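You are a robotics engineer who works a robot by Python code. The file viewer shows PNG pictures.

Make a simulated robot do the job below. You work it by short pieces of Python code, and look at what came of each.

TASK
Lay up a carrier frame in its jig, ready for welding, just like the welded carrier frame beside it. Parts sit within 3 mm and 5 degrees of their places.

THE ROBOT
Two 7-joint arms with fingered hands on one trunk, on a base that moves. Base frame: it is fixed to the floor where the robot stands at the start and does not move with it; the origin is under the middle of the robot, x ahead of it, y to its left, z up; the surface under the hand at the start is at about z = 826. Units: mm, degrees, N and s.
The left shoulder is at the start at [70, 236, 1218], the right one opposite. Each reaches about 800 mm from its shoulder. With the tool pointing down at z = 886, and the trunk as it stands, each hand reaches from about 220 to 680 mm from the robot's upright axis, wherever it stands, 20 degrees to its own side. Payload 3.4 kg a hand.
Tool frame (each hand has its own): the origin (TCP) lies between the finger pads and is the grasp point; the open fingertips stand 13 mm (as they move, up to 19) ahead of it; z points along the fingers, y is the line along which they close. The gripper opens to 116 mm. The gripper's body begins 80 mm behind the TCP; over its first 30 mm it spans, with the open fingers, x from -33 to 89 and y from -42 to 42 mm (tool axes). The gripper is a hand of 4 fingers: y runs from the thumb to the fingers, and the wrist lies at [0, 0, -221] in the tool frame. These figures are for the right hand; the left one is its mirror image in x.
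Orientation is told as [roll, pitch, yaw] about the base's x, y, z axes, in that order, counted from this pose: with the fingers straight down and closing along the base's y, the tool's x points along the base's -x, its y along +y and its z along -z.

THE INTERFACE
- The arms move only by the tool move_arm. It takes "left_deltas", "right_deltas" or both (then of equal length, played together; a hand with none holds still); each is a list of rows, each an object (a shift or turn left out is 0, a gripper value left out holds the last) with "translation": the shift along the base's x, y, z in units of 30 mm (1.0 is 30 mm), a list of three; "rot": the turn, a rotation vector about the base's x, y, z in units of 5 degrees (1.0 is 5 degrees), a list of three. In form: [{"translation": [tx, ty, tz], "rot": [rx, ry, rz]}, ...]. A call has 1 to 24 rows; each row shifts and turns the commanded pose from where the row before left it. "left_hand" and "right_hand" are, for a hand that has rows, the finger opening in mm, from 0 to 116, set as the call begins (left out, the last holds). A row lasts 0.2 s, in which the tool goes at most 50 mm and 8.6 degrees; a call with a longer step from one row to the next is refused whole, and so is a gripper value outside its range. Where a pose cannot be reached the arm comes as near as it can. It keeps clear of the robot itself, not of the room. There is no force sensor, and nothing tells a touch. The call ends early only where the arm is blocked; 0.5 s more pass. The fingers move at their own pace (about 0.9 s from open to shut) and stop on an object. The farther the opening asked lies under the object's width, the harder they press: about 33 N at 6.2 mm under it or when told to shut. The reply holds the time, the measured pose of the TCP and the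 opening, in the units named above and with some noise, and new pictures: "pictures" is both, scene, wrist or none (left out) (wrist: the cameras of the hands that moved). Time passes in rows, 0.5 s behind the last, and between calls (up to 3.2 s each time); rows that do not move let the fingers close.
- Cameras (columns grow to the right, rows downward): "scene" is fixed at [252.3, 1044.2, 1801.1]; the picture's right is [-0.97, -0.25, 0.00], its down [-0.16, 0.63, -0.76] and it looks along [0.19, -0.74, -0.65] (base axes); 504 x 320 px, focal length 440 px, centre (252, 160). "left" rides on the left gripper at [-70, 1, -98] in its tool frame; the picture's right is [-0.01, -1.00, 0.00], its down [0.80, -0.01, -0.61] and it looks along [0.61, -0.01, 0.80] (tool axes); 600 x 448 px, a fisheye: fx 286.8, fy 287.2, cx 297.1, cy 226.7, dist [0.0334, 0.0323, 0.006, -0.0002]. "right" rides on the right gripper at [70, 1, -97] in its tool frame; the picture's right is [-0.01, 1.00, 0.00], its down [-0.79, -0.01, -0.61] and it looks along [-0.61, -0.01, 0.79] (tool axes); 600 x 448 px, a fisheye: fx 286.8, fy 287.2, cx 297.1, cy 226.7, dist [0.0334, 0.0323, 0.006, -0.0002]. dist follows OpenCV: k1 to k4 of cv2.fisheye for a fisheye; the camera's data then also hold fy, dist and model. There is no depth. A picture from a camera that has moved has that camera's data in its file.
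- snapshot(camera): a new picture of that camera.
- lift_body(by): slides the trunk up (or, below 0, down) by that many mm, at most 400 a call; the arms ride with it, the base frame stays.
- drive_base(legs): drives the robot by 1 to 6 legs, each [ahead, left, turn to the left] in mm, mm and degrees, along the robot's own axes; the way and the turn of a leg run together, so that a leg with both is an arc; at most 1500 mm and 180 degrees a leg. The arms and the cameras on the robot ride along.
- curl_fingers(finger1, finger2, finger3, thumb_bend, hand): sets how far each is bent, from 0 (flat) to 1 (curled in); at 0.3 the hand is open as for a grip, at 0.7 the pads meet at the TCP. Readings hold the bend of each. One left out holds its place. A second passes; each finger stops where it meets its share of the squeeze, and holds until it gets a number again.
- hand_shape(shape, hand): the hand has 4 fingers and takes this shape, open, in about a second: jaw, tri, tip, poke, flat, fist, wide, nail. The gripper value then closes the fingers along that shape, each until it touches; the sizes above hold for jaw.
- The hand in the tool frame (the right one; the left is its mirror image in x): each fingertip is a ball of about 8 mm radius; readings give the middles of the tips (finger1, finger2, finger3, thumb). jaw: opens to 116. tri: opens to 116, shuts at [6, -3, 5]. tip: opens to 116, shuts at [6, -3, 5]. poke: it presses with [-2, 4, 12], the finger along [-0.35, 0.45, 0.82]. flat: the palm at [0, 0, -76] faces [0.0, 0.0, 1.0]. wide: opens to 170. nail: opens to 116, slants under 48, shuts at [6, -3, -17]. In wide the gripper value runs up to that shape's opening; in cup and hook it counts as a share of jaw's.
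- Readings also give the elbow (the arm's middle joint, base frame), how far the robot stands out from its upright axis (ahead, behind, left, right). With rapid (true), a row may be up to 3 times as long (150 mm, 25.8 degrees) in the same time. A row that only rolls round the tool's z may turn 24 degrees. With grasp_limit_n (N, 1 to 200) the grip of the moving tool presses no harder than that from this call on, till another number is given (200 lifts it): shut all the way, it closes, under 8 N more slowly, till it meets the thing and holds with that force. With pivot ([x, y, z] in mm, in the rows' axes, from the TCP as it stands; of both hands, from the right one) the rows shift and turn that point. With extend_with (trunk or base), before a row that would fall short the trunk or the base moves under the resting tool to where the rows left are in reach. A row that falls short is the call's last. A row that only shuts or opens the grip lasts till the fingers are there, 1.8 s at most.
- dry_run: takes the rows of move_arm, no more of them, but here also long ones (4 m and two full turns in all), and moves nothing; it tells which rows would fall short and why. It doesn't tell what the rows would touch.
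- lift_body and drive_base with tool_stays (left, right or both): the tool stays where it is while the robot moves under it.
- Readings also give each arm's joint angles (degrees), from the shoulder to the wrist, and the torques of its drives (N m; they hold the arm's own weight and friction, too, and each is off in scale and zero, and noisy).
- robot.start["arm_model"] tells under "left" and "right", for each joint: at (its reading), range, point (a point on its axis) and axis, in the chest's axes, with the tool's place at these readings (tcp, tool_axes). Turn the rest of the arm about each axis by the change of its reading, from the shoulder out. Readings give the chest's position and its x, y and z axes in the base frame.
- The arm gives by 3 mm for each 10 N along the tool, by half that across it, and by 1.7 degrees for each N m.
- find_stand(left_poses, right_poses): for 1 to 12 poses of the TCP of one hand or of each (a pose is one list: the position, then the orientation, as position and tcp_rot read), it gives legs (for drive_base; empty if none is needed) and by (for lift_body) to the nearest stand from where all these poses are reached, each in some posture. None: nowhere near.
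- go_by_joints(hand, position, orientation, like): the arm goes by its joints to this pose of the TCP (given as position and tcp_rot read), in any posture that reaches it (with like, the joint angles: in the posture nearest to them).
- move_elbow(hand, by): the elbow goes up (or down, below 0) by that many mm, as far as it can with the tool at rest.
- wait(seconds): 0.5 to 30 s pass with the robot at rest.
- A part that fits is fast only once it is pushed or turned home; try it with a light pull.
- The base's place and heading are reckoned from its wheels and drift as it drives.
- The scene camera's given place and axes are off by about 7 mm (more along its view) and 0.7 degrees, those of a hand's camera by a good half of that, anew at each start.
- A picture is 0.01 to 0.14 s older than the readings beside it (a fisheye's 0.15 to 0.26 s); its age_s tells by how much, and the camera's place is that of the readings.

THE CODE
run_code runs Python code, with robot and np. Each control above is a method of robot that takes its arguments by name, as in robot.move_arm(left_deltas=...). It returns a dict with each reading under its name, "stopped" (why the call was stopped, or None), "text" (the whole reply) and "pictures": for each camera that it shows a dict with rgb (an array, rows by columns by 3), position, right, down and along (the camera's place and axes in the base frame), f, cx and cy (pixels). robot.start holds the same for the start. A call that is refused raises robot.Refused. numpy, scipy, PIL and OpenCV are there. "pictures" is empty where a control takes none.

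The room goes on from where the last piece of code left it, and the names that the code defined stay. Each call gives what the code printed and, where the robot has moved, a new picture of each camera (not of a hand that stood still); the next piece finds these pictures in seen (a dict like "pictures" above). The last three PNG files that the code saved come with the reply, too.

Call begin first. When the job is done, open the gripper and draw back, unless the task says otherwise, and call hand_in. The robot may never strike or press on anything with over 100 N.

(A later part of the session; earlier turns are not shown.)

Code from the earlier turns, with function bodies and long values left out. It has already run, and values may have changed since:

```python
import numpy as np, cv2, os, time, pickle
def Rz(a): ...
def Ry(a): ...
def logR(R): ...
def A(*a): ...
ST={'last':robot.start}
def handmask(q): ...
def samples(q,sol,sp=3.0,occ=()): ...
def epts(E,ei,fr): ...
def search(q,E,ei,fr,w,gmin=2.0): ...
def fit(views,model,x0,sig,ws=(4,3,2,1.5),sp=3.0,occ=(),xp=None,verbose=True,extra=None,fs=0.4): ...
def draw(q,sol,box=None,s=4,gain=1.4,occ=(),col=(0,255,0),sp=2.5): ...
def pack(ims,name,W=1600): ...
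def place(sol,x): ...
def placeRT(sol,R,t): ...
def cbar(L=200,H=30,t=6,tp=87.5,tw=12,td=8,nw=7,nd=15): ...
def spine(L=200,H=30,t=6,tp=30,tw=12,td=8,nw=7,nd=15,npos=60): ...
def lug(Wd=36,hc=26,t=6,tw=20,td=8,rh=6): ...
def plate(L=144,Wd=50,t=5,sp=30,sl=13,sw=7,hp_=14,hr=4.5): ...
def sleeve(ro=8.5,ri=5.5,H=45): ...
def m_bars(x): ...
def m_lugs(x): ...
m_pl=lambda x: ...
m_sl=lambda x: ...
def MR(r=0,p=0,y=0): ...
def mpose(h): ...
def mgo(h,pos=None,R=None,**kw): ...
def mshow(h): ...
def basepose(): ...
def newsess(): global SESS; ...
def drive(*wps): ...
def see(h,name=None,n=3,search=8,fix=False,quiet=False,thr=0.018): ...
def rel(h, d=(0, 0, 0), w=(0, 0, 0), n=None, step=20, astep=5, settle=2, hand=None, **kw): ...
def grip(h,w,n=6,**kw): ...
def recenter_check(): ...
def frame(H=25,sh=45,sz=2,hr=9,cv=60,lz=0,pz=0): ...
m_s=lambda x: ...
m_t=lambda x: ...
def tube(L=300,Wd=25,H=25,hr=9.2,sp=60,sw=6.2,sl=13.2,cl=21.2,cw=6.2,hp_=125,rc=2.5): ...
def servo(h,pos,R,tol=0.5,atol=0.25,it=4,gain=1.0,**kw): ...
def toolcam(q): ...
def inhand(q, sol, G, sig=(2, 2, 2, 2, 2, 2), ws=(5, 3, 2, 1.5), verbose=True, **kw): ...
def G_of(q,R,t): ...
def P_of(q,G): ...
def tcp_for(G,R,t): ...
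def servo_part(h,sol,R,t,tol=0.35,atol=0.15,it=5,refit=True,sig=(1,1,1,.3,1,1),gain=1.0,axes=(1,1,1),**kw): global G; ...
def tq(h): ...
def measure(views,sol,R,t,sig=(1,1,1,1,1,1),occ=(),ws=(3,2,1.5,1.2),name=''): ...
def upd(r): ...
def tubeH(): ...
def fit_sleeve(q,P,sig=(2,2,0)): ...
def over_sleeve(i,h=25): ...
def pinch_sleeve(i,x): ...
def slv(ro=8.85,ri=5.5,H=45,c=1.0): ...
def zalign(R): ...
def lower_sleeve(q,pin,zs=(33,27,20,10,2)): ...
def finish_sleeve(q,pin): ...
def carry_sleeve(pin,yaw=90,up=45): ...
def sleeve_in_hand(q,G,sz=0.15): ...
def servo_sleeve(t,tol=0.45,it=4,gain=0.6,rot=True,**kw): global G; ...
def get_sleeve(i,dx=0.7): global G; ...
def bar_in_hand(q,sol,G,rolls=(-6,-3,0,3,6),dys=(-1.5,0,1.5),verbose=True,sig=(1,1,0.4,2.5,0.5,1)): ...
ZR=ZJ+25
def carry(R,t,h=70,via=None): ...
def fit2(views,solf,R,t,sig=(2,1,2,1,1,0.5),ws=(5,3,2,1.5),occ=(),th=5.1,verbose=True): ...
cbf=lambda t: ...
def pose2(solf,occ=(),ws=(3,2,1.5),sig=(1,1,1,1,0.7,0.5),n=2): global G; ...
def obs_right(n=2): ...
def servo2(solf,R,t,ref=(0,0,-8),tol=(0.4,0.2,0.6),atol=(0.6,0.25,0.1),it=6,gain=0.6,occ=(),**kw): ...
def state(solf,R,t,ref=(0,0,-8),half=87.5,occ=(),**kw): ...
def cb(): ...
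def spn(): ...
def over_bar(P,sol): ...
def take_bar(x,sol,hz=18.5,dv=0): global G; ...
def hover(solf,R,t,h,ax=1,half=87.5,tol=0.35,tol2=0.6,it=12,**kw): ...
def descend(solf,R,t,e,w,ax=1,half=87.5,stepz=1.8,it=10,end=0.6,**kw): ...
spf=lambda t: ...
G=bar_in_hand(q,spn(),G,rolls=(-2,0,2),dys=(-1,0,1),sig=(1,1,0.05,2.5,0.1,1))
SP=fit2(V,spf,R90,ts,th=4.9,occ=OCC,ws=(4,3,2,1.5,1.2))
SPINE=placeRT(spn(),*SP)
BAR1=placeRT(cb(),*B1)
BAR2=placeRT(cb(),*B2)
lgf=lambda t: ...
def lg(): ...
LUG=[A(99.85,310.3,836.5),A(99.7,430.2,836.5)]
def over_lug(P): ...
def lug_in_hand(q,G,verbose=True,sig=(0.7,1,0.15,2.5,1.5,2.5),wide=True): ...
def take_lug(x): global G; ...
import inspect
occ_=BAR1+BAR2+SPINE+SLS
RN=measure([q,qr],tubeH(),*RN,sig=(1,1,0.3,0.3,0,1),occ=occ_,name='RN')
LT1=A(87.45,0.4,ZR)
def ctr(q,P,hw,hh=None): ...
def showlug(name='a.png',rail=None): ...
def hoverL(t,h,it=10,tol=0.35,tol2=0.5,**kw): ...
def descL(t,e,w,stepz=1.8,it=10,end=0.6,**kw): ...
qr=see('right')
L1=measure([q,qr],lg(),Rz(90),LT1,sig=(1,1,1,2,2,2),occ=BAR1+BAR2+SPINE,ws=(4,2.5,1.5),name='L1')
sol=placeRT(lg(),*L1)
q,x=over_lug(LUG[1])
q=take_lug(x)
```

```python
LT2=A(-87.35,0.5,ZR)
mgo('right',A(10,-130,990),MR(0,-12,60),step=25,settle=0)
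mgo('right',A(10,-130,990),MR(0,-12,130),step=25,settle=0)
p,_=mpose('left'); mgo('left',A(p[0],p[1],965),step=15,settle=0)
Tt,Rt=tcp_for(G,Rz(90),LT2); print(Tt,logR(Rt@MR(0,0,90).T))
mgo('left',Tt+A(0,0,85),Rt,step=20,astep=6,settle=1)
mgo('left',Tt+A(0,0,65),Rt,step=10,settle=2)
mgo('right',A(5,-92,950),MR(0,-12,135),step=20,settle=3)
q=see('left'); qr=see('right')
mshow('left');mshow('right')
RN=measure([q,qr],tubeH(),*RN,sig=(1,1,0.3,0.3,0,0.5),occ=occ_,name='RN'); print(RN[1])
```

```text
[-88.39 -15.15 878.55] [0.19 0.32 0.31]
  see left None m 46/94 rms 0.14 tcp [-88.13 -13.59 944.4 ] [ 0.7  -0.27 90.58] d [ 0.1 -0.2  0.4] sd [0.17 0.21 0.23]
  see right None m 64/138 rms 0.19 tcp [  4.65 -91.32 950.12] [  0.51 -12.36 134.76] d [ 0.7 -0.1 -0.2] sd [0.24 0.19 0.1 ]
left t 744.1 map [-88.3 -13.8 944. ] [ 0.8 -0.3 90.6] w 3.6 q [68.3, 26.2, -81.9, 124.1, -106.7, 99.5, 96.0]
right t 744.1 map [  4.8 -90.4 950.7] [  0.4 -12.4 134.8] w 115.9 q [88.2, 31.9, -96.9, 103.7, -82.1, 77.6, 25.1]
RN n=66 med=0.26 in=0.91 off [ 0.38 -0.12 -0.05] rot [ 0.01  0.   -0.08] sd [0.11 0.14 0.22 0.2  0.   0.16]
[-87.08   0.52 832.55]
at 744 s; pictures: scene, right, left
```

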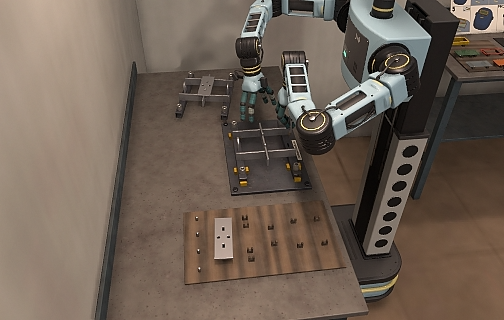

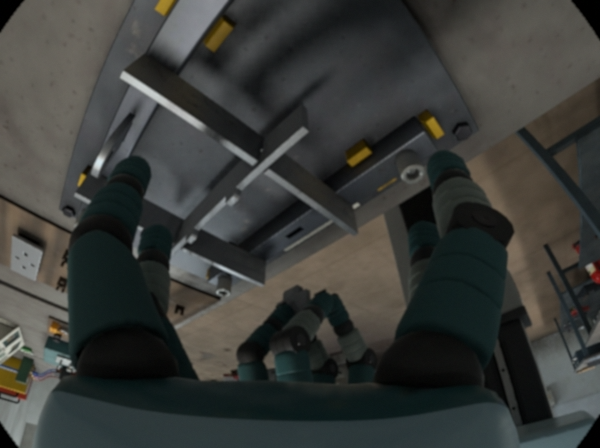

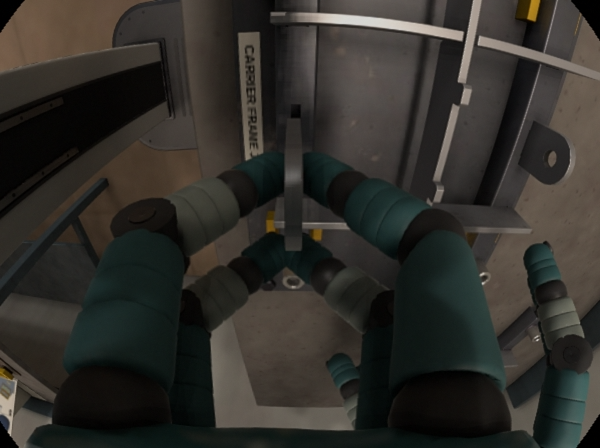

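```python
LT2=A(-87.15,0.5,ZR)
G=lug_in_hand(q,(G[0],G[1]+A(0,-1,0)))
Tt,Rt=tcp_for(G,Rz(90),LT2); print(Tt)
rel('left',Tt+A(0,0,24)-q['T'],step=10,settle=3)
e,w=state(lgf,Rz(90),LT2,half=10,ws=(5,3,2,1.5),sig=(1.5,1.5,1.5,2,2,1.5))
showlug(rail=RN)
```

```text
[147.     0.43   0.67] [-15.65  -2.86  20.77] rot [ 0.32 -0.42 -1.6 ] [0.13 0.05 0.15 0.1  0.72 0.16]
   [150.     0.46   0.63] [-15.67  -2.92  20.77] rot [ 0.3  -0.64 -2.03] [0.13 0.07 0.15 0.14 0.62 0.22]
   [137.     0.54   0.62] [-15.68  -2.78  20.77] rot [ 0.09 -0.66 -2.  ] [0.13 0.12 0.15 0.2  0.61 0.35]
   [142.     0.62   0.56] [-15.66  -2.72  20.76] rot [-0.05 -0.46 -1.8 ] [0.13 0.12 0.15 0.19 0.66 0.34]
[-90.33 -14.91 878.67]
  fit 52 0.14 0.88 e [  1.6   -0.31 -25.37] w [-0.65 -1.34 -1.5 ] ends [  1.34 -25.25] [  1.86 -25.48] G [-15.62  -2.25  20.6 ] tcpz 903.68 tq [ 9.01 -0.73  2.17 -0.09 -0.08]
at 746 s; pictures: scene, left, a.png
```

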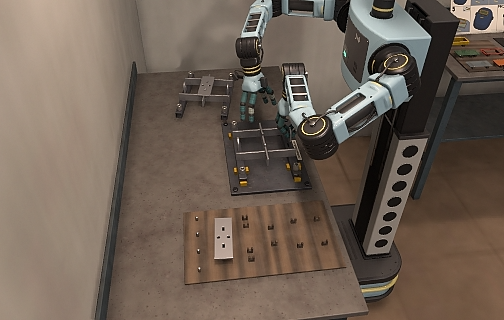

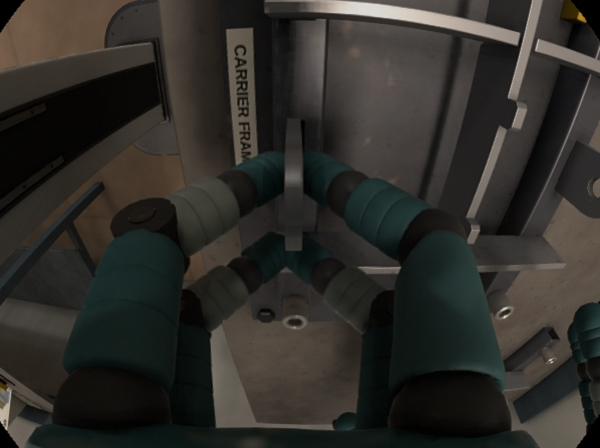

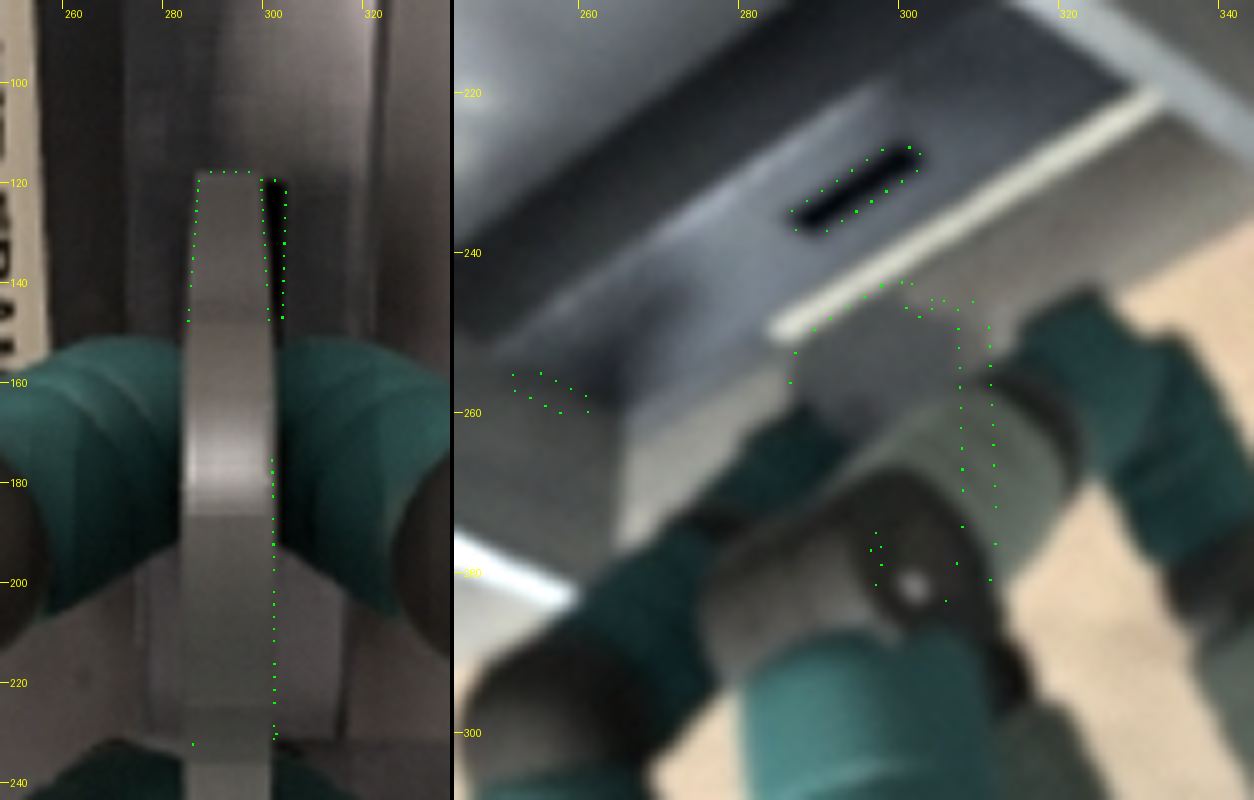

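```python
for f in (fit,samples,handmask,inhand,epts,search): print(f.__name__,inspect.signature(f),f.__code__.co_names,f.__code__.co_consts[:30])
print(q.keys())
```

```text
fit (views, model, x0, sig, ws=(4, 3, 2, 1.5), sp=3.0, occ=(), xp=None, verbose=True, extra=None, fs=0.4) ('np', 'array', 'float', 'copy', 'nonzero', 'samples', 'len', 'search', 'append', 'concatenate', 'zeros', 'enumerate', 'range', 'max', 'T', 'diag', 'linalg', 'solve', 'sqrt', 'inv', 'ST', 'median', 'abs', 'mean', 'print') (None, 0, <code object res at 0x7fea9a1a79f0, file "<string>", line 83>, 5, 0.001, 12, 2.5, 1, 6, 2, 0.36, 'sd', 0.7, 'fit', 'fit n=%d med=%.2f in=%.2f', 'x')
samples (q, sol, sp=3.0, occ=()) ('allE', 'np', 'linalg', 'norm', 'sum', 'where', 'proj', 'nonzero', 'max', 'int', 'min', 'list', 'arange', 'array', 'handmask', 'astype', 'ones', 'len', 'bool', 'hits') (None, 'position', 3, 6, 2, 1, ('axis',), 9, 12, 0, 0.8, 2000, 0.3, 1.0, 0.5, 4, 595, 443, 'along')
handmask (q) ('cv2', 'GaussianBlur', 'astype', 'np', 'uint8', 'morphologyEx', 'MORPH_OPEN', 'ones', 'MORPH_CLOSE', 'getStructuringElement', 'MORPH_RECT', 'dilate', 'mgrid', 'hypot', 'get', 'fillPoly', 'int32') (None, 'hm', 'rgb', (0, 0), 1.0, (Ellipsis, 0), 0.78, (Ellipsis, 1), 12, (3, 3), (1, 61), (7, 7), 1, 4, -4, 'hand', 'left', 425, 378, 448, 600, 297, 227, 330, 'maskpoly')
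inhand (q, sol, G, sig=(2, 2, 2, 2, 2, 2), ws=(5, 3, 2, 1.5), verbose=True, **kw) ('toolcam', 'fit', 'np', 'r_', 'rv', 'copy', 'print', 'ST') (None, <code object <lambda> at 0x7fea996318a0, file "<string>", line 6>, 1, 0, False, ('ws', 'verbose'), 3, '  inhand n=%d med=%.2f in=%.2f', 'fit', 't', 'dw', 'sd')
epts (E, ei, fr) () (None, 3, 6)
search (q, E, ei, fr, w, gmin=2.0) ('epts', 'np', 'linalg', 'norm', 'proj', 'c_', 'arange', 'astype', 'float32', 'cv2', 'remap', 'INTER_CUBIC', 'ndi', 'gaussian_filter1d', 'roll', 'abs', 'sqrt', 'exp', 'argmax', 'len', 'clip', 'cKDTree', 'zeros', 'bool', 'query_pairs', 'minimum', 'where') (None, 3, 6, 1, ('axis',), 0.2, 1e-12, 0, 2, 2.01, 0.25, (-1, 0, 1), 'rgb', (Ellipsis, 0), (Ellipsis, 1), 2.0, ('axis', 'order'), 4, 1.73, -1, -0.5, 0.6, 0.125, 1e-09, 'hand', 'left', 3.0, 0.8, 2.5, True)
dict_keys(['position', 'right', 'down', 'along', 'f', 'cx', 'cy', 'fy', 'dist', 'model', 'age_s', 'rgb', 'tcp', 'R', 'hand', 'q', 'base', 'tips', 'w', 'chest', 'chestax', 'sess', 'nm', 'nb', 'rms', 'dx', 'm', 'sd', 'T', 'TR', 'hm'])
at 746 s; pictures: none, as the robot has not moved
```

```python
def stateL(t,ws=(3,2,1.5),sig=(1,0.7,0.7,1,1,1),new=True):
    global G
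    if new: q=see('left',n=2,quiet=True); qr=obs_right(2)
    else: q,qr=ST['qq']
    q2=dict(q); hm=handmask(q).copy(); hm[100:260,265:320]=0; q2['hm']=hm
    Rp,tp=fit2([q2,qr],lgf,*P_of(q,G),sig=sig,ws=ws,th=4.9,verbose=False); G=G_of(q,Rp,tp); ST['qq']=(q2,qr)
    R=Rz(90); ref=A(0,0,-8); e=(A(*t)+R@ref)-(tp+Rp@ref); w=logR(R@Rp.T)
    print('  fit %d %.2f %.2f'%ST['fit'],'e',e,'w',w,'G',G[1],logR(G[0]@Ry(180)),'tcpz %.2f'%q['T'][2],'nm',q['nm'],'sd',ST['sd'][:6])
    return e,w
for k in range(3): e,w=stateL(LT2,new=False)
showlug(rail=RN)
```

```text
fit 87 0.15 0.91 e [  1.96  -0.29 -25.19] w [-0.93 -1.43 -0.46] G [-15.56  -1.9   20.79] [-0.69 -0.63  0.2 ] tcpz 903.68 nm 26 sd [0.13 0.17 0.34 0.74 0.15 0.23]
  fit 88 0.13 0.89 e [  2.02  -0.31 -25.06] w [-1.16 -1.48 -0.35] G [-15.55  -1.85  20.91] [-0.74 -0.86  0.31] tcpz 903.68 nm 26 sd [0.13 0.17 0.33 0.74 0.15 0.22]
  fit 87 0.13 0.91 e [  2.04  -0.33 -25.  ] w [-1.32 -1.49 -0.33] G [-15.55  -1.84  20.98] [-0.75 -1.03  0.33] tcpz 903.68 nm 26 sd [0.12 0.17 0.33 0.74 0.15 0.22]
at 746 s; pictures: a.png
```

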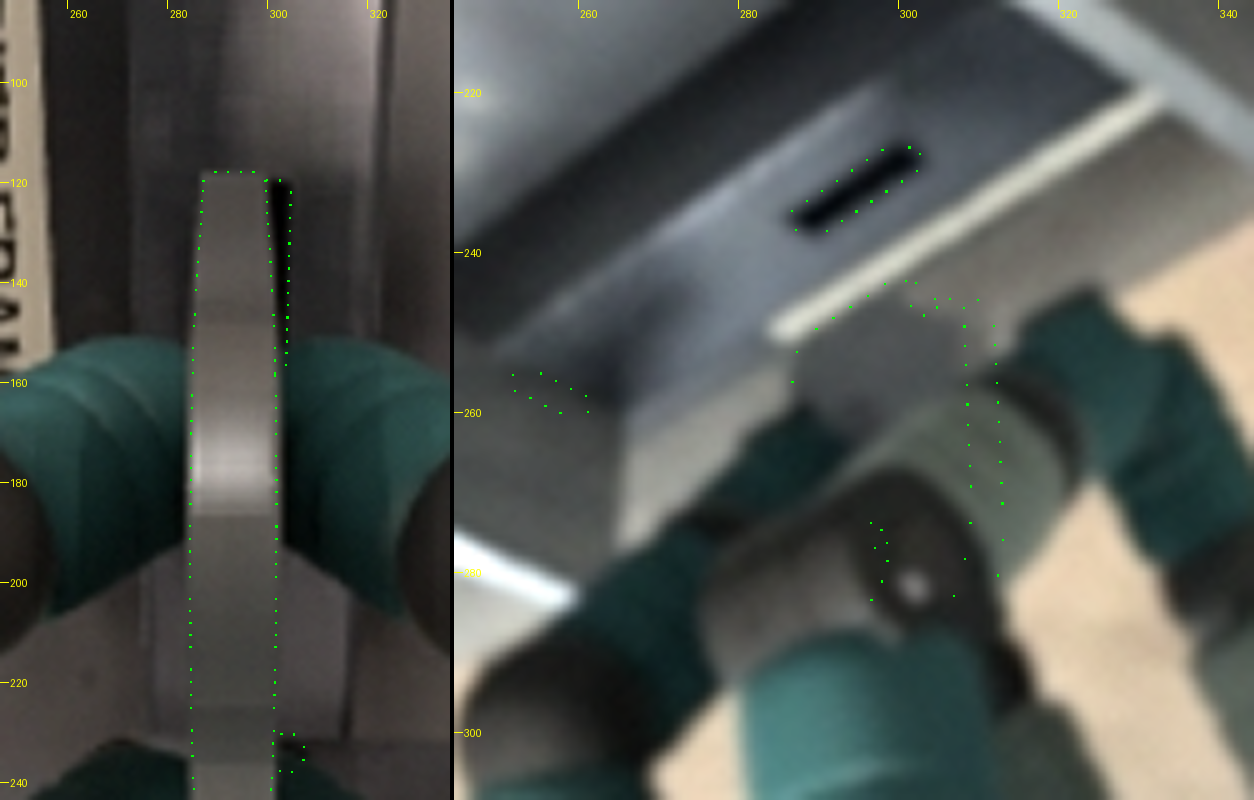

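```python
def hoverL(t,h,it=10,tol=0.35,tol2=0.5,**kw):
    for k in range(it):
        e,w=stateL(t,**kw); dz=e[2]+h
        if abs(e[0])<tol and abs(e[1])<tol2 and abs(dz)<0.8 and abs(w[1:]).max()<0.9 and abs(w[0])<1.5: return e,w,True
        d=A(e[0],e[1],dz); d=d*np.where(abs(d)>1.5,0.8,0.45); w2=w*0.6*(abs(w)>A(1.2,0.6,0.6))
        rel('left',d,w2,settle=3)
    return e,w,False
rel('left',(1.4,0,-9),(-0.5,-1.2,-0.2),step=4,settle=3)
e,w,ok=hoverL(LT2,10.5,sig=(1,0.4,0.4,0.6,1,1)); print(ok)
showlug(rail=RN)
```

```text
fit 91 0.13 0.90 e [ -0.11   0.47 -14.74] w [-0.63 -0.27 -0.28] G [-15.54  -1.83  21.02] [-0.79 -1.1   0.32] tcpz 893.64 nm 19 sd [0.12 0.15 0.28 0.49 0.15 0.22]
  fit 96 0.14 0.91 e [  0.23   0.32 -12.6 ] w [-0.63 -0.38 -0.19] G [-15.58  -1.75  20.91] [-0.87 -1.09  0.44] tcpz 891.39 nm 19 sd [0.12 0.15 0.27 0.5  0.15 0.22]
  fit 102 0.16 0.89 e [  0.37   0.08 -10.88] w [-0.67 -0.48 -0.24] G [-15.64  -1.76  20.77] [-0.87 -0.98  0.44] tcpz 889.49 nm 20 sd [0.12 0.15 0.26 0.49 0.15 0.22]
  fit 94 0.15 0.90 e [  0.18   0.02 -10.18] w [-0.59 -0.42 -0.21] G [-15.7   -1.78  20.54] [-0.84 -0.95  0.4 ] tcpz 888.58 nm 19 sd [0.12 0.15 0.33 0.54 0.15 0.22]
True
at 750 s; pictures: scene, left, a.png
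```

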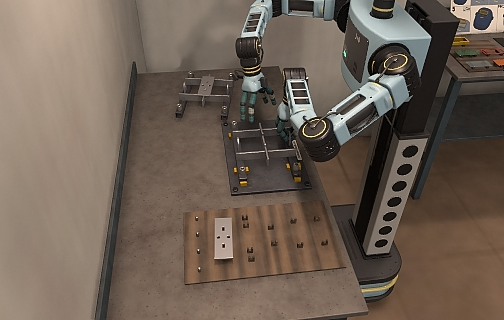

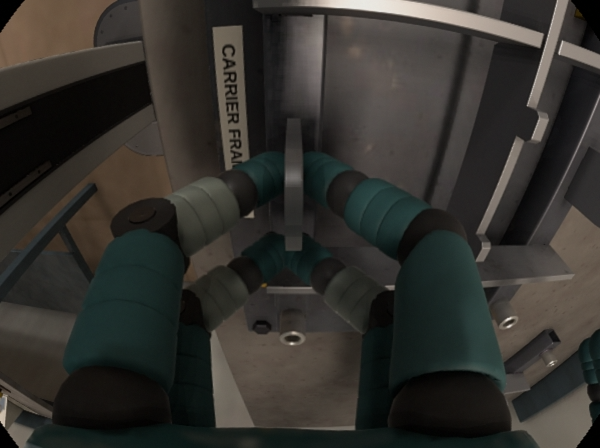

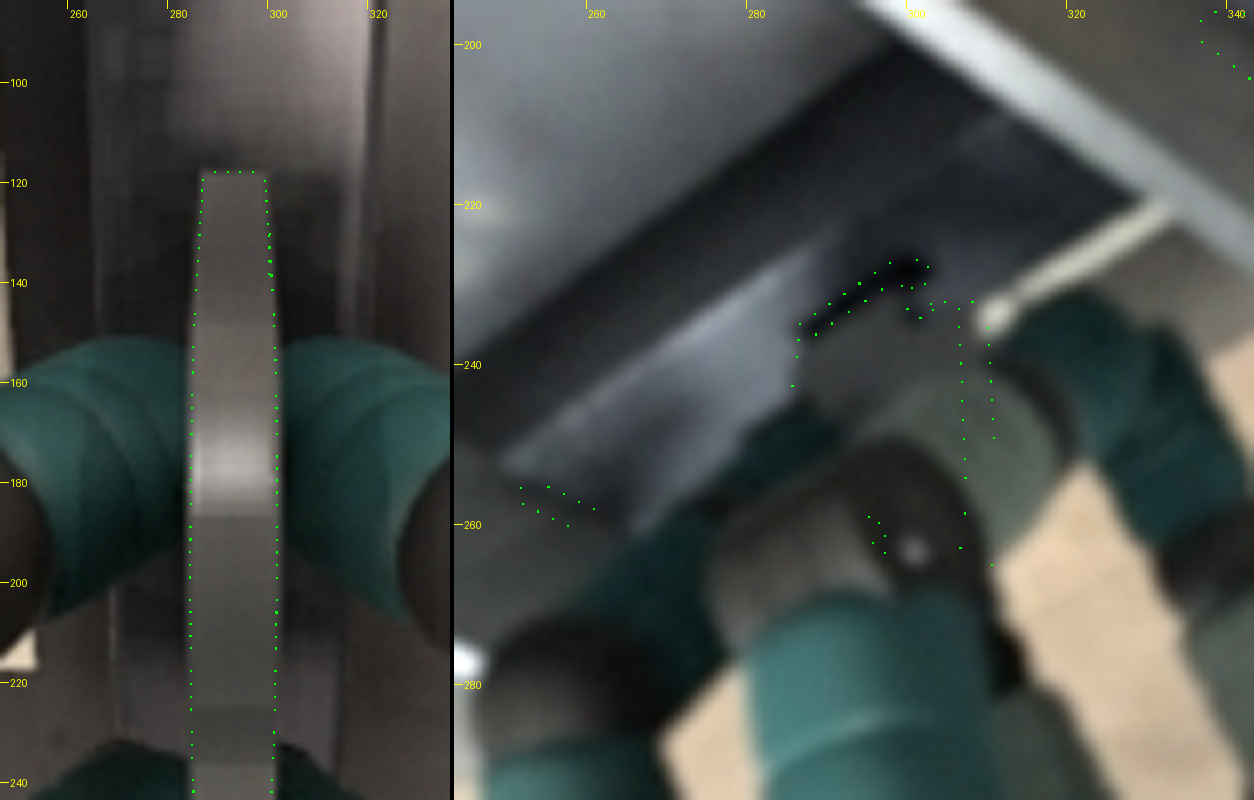

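```python
def descL(t,e,w,stepz=1.8,it=10,end=0.6,**kw):
    cmd=e[2]
    for k in range(it):
        if -e[2]<end: return e,w,True
        if abs(w).max()>3.0 or cmd-e[2]>2.2: print('  stalled'); return e,w,False
        dz=max(-stepz,e[2]); cmd-=dz; d=A(0.4*e[0],0.4*e[1],dz)
        if abs(e[0])<0.25: d[0]=0
        rel('left',d,step=1,settle=3); e,w=stateL(t,**kw)
    return e,w,False
e,w,ok=descL(LT2,e,w,it=4,sig=(1,0.3,0.3,0.5,1,1)); print(ok)
showlug(rail=RN)
```

```text
fit 99 0.15 0.87 e [ 0.11  0.15 -8.23] w [-0.46 -0.37 -0.32] G [-15.7   -1.81  20.52] [-0.82 -0.9   0.33] tcpz 886.63 nm 17 sd [0.13 0.14 0.27 0.46 0.15 0.22]
  fit 95 0.13 0.91 e [ 0.02 -0.08 -6.71] w [-0.42 -0.34 -0.33] G [-15.7   -1.81  20.45] [-0.81 -0.8   0.34] tcpz 885.02 nm 14 sd [0.12 0.14 0.26 0.45 0.15 0.21]
  fit 102 0.15 0.86 e [-0.17  0.16 -4.83] w [-0.64 -0.26 -0.29] G [-15.63  -1.83  20.22] [-0.79 -1.08  0.34] tcpz 882.92 nm 14 sd [0.12 0.16 0.26 0.46 0.15 0.21]
  fit 98 0.14 0.94 e [-0.26  0.19 -3.6 ] w [-0.98 -0.3  -0.27] G [-15.53  -1.83  19.84] [-0.8  -1.42  0.38] tcpz 881.32 nm 16 sd [0.12 0.2  0.23 0.42 0.15 0.21]
False
at 754 s; pictures: scene, left, a.png
```

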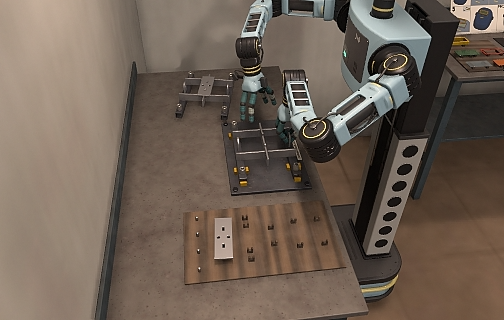

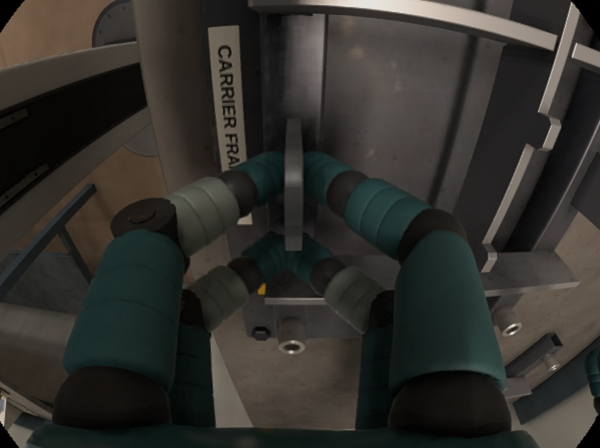

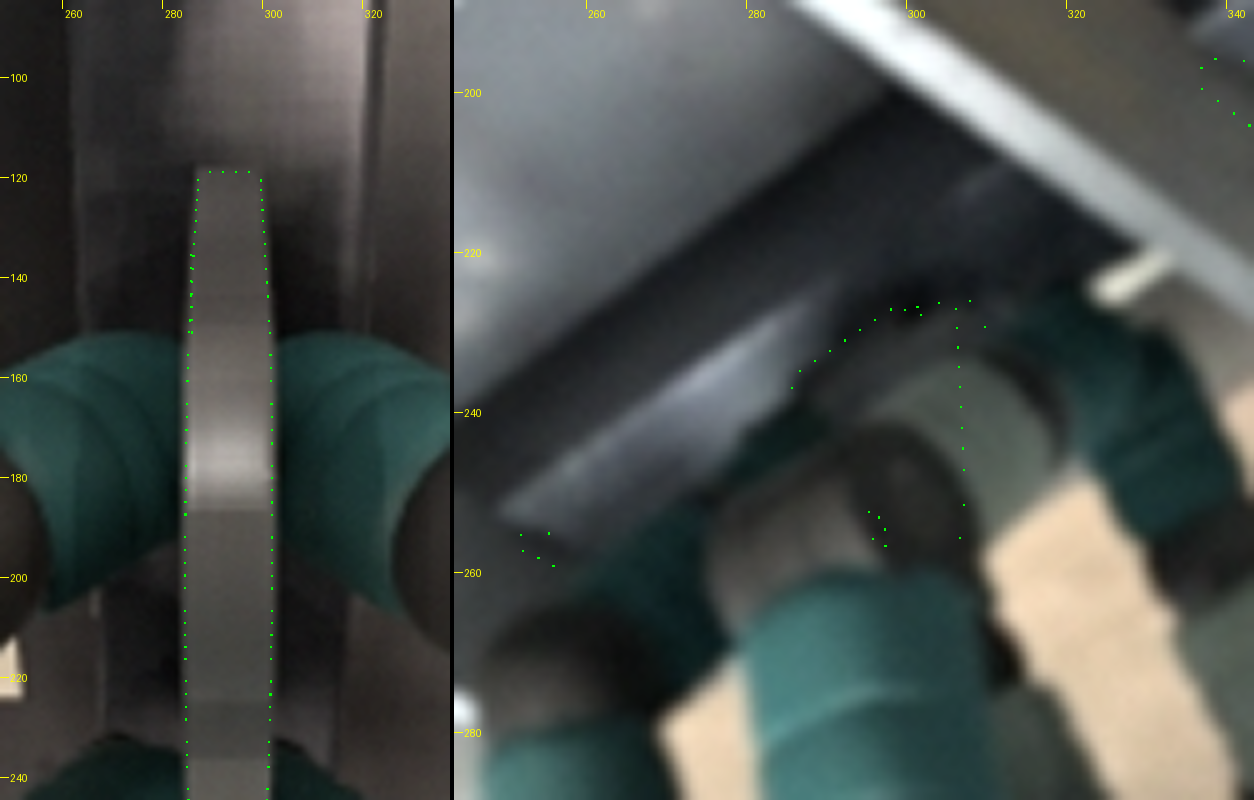

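```python
for dz in (1.5,1.3):
    rel('left',(0,0,-dz),step=1,settle=3); e,w=stateL(LT2,sig=(1,0.3,0.3,0.5,1,1))
showlug(rail=RN)
```

```text
fit 96 0.11 0.94 e [-0.39  0.17 -1.83] w [-0.95 -0.3  -0.25] G [-15.57  -1.85  19.73] [-0.79 -1.45  0.33] tcpz 879.45 nm 17 sd [0.12 0.22 0.23 0.43 0.15 0.21]
  fit 99 0.12 0.94 e [-0.07  0.02 -2.16] w [-1.15 -0.43 -0.34] G [-15.63  -1.85  19.64] [-0.79 -1.47  0.34] tcpz 879.65 nm 16 sd [0.12 0.21 0.22 0.42 0.15 0.2 ]
at 756 s; pictures: scene, a.png
```

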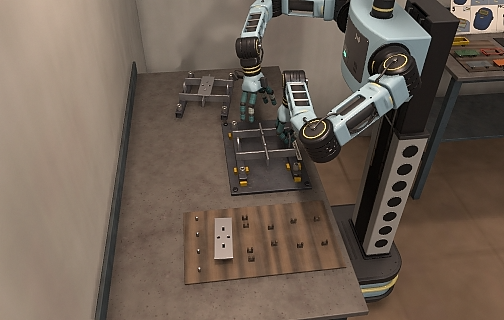

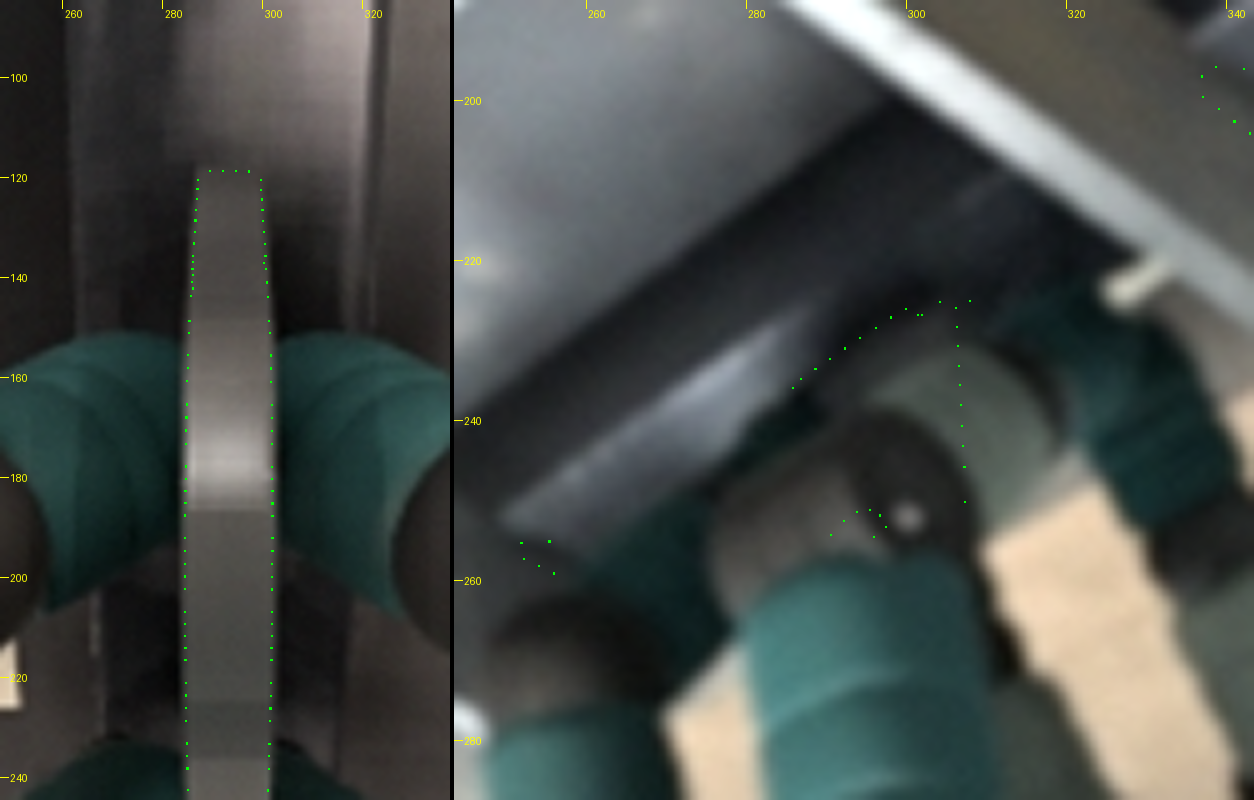

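```python
rel('left',(0,0,-1.0),step=1,settle=3); e,w=stateL(LT2,sig=(1,0.3,0.3,0.5,1,1))
grip('left',26,n=6)
rel('left',(0,0,12),step=3,settle=1)
rel('left',(0,0,58),step=10,settle=3)
q=see('left'); qr=see('right')
L2=measure([q,qr],lg(),Rz(90),LT2,sig=(1,1,1,2,2,2),occ=BAR1+BAR2+SPINE,ws=(4,2.5,1.5),name='L2')
sol=placeRT(lg(),*L2)
pack([draw(q,sol,box=ctr(q,LT2+A(0,0,20),50,70),s=6,gain=1.7),draw(qr,sol,box=ctr(qr,LT2+A(0,0,20),50,50),s=8,gain=2)],'a.png')
```

```text
fit 97 0.14 0.92 e [-0.03  0.01 -0.44] w [-1.1  -0.48 -0.39] G [-15.74  -1.89  19.53] [-0.91 -1.46  0.3 ] tcpz 877.82 nm 14 sd [0.13 0.21 0.22 0.43 0.16 0.21]
  grip left 27.5 [[-18.2, 21.7, 4.3], [18.8, 21.1, 4.1], [19.2, -20.2, 3.3], [-17.9, -21.6, 3.7]]
  see left None m 51/98 rms 0.19 tcp [-89.45 -15.3  947.38] [-0.52  0.46 90.58] d [ 0.6  0.3 -1.2] sd [0.18 0.23 0.25]
  see right None m 64/141 rms 0.16 tcp [  4.58 -91.   949.78] [  0.35 -12.34 134.76] d [ 0.3  0.1 -0.5] sd [0.24 0.19 0.1 ]
L2 n=102 med=0.14 in=0.93 off [ 0.46  0.05 -0.41] rot [0.52 0.02 1.  ] sd [0.26 0.25 0.34 0.87 0.33 0.46]
at 762 s; pictures: scene, left, a.png
```

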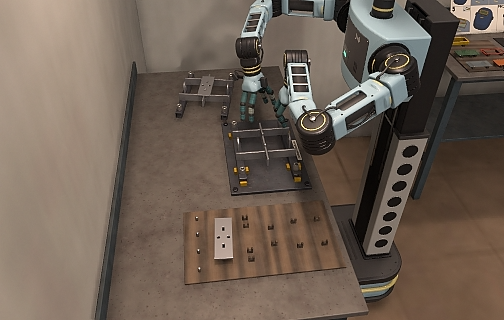

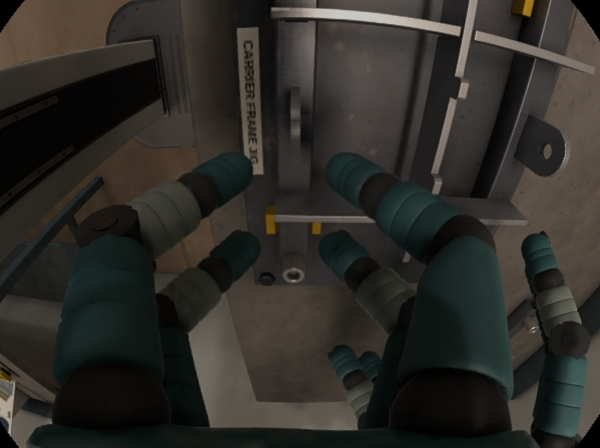

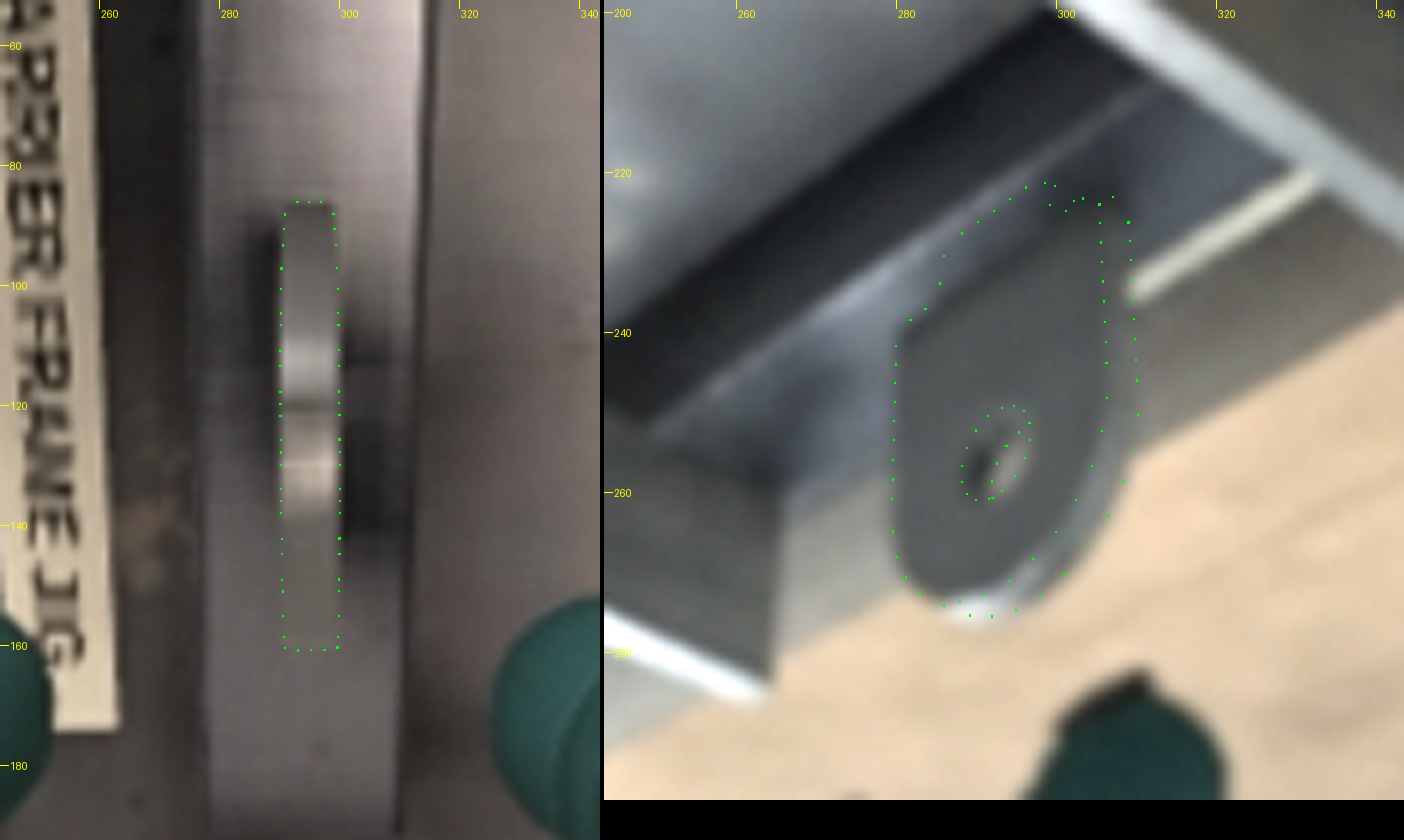

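```python
LUGS=placeRT(lg(),*L1)+placeRT(lg(),*L2)
rel('left',(0,0,20),step=15,settle=0)
mgo('right',A(100,-150,985),MR(0,-12,130),step=25,settle=0)
mgo('left',A(0,0,965),MR(0,0,90),hand=64,step=20,settle=1)
mgo('right',A(105,-110,955),MR(0,-12,135),step=20,settle=3)
q=see('left'); qr=see('right'); VS=[q,qr]
mgo('left',A(0,0,925),MR(0,0,90),step=10,settle=3)
q2=see('left'); VS.append(q2)
print(SP)
SP2=measure(VS,spn(),*SP,sig=(1,1,0.5,0.7,0.7,0.5),occ=BAR1+BAR2+LUGS,name='SP')
for s in (-1,1): print(SP2[1]+SP2[0]@A(s*30,0,38))
sol=placeRT(spn(),*SP2)
pack([draw(q2,sol,box=(250,20,340,300),s=4,gain=1.5),draw(qr,sol,box=ctr(qr,A(0,0,880),70,70),s=7,gain=2,occ=BAR1+BAR2)],'a.png')
```

```text
see left None m 134/224 rms 0.19 tcp [ -0.78   1.06 964.99] [-0.22  0.   89.72] d [ 0.4 -0.1 -0.6] sd [0.14 0.15 0.14]
  see right None m 122/223 rms 0.19 tcp [ 104.72 -112.35  955.58] [  0.2  -12.17 134.98] d [ 1.1 -0.2  0.4] sd [0.17 0.15 0.09]
  see left None m 116/241 rms 0.20 tcp [  1.88  -0.75 924.02] [-0.09 -0.01 90.19] d [-0.2  0.4  0.1] sd [0.1  0.11 0.12]
(array([[ 0.01, -1.  , -0.  ],
       [ 1.  ,  0.01, -0.  ],
       [ 0.  , -0.  ,  1.  ]]), array([ -0.19,   0.97, 857.56]))
SP n=630 med=0.26 in=0.88 off [-0.09 -0.1  -0.29] rot [-0.3   0.32 -0.02] sd [0.13 0.13 0.13 0.13 0.25 0.03]
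[ -0.41 -29.   895.37]
[  0.2   30.99 895.17]
at 770 s; pictures: scene, right, left, a.png
```

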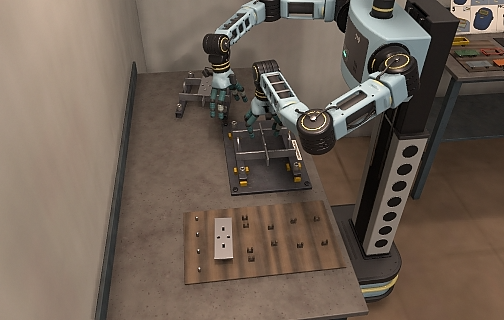

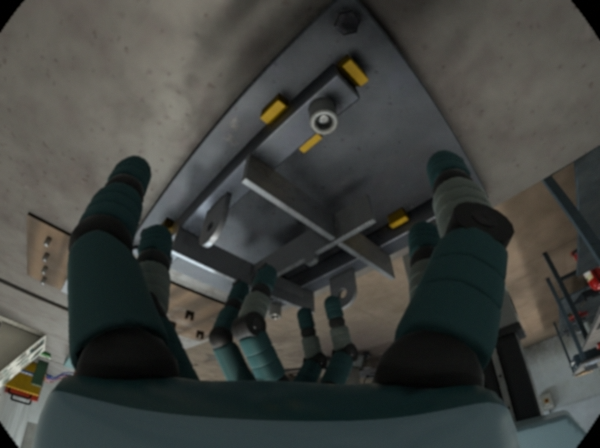

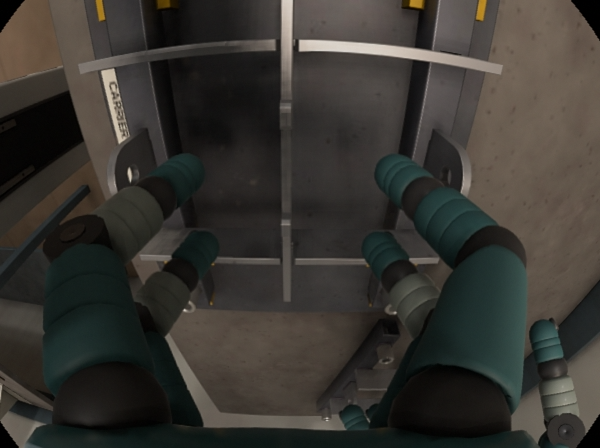

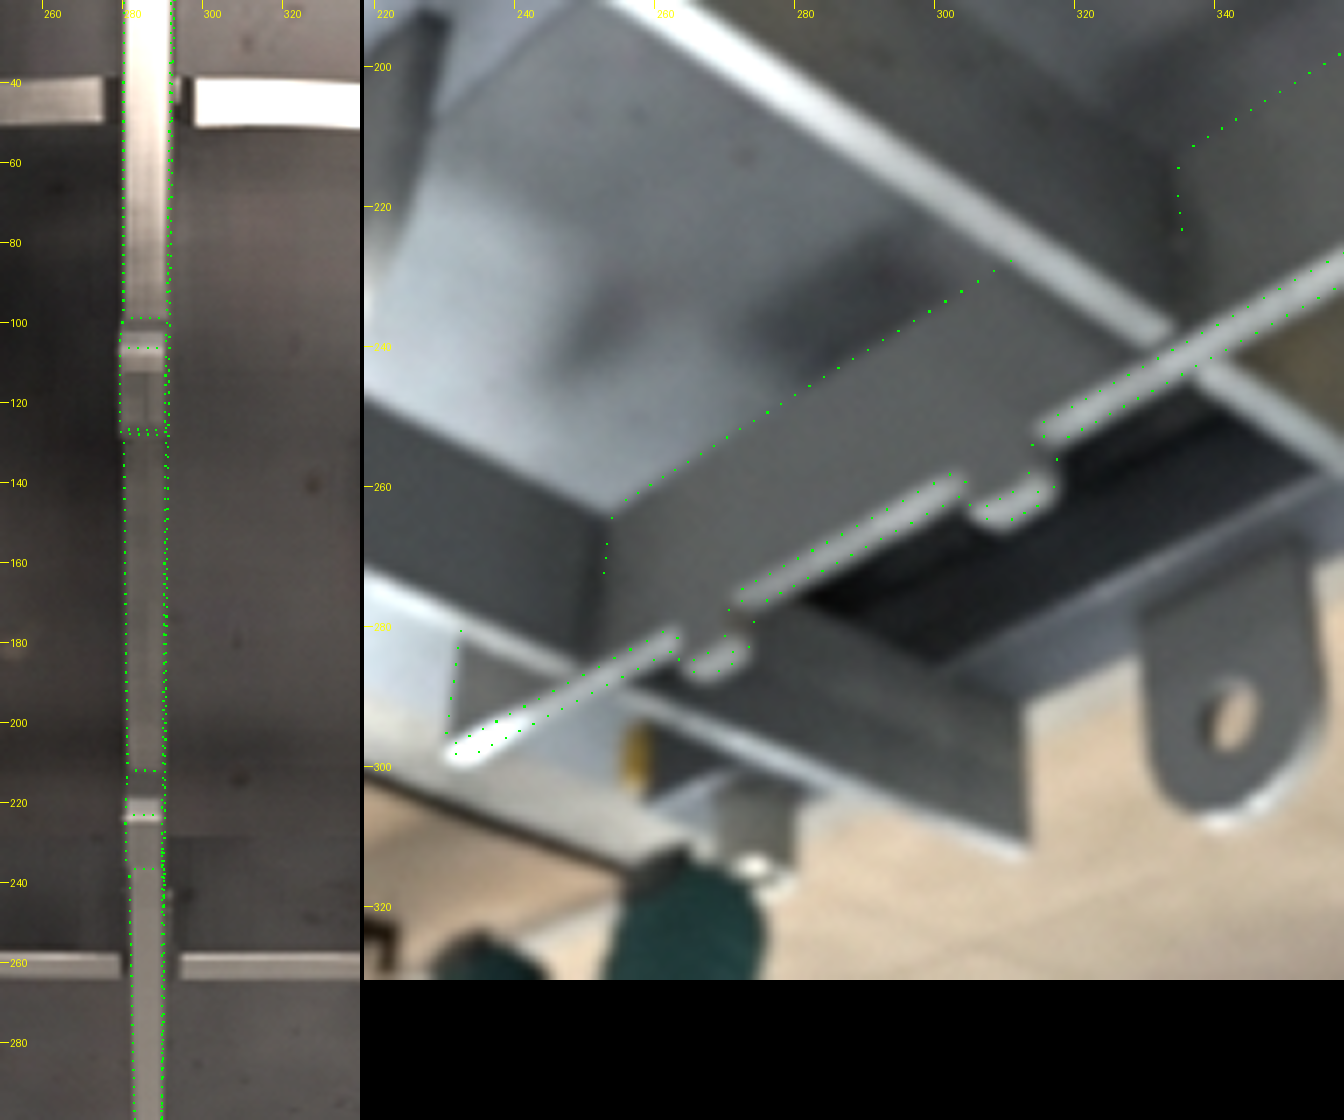

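```python
SP=SP2; SPINE=placeRT(spn(),*SP)
mgo('left',A(0,0,975),step=15,settle=0)
mgo('left',A(168.8,369.3,975),MR(0,0,86),hand=66,step=35,settle=1)
mgo('left',A(168.8,340,935),MR(0,0,86),step=15,settle=3); qa=see('left')
mgo('left',A(168.8,369.3,895),MR(0,0,86),step=15,settle=3); qb=see('left')
plf=lambda t: plate(t=t,sl=13.2,sw=6.2)
PP=fit2([qa,qb],plf,Rz(86),A(168.8,369.3,841.5),sig=(2,2,2,0.3,0.3,2),ws=(7,5,3,2,1.5),th=4.8)
sol=placeRT(plf(4.8),*PP)
pack([draw(qa,sol,box=(210,0,380,260),s=4,gain=1.1),draw(qb,sol,box=(190,0,400,300),s=4,gain=1.1)],'a.png')
```

```text
see left None m 88/119 rms 0.15 tcp [169.47 341.49 937.97] [ 0.03 -0.19 86.24] d [-0.  -0.3  0.4] sd [0.21 0.22 0.17]
  see left None m 59/76 rms 0.18 tcp [166.56 367.84 895.12] [ 0.06 -0.07 86.19] d [0.4 0.  0.3] sd [0.27 0.23 0.2 ]
  fit2 n=517 med=0.20 in=0.99 [168.81 368.95 840.12] dw [-0.39 -0.06 -0.18] t 4.77 sd [0.02 0.04 0.31 0.1  0.23 0.03]
at 778 s; pictures: scene, left, a.png
```

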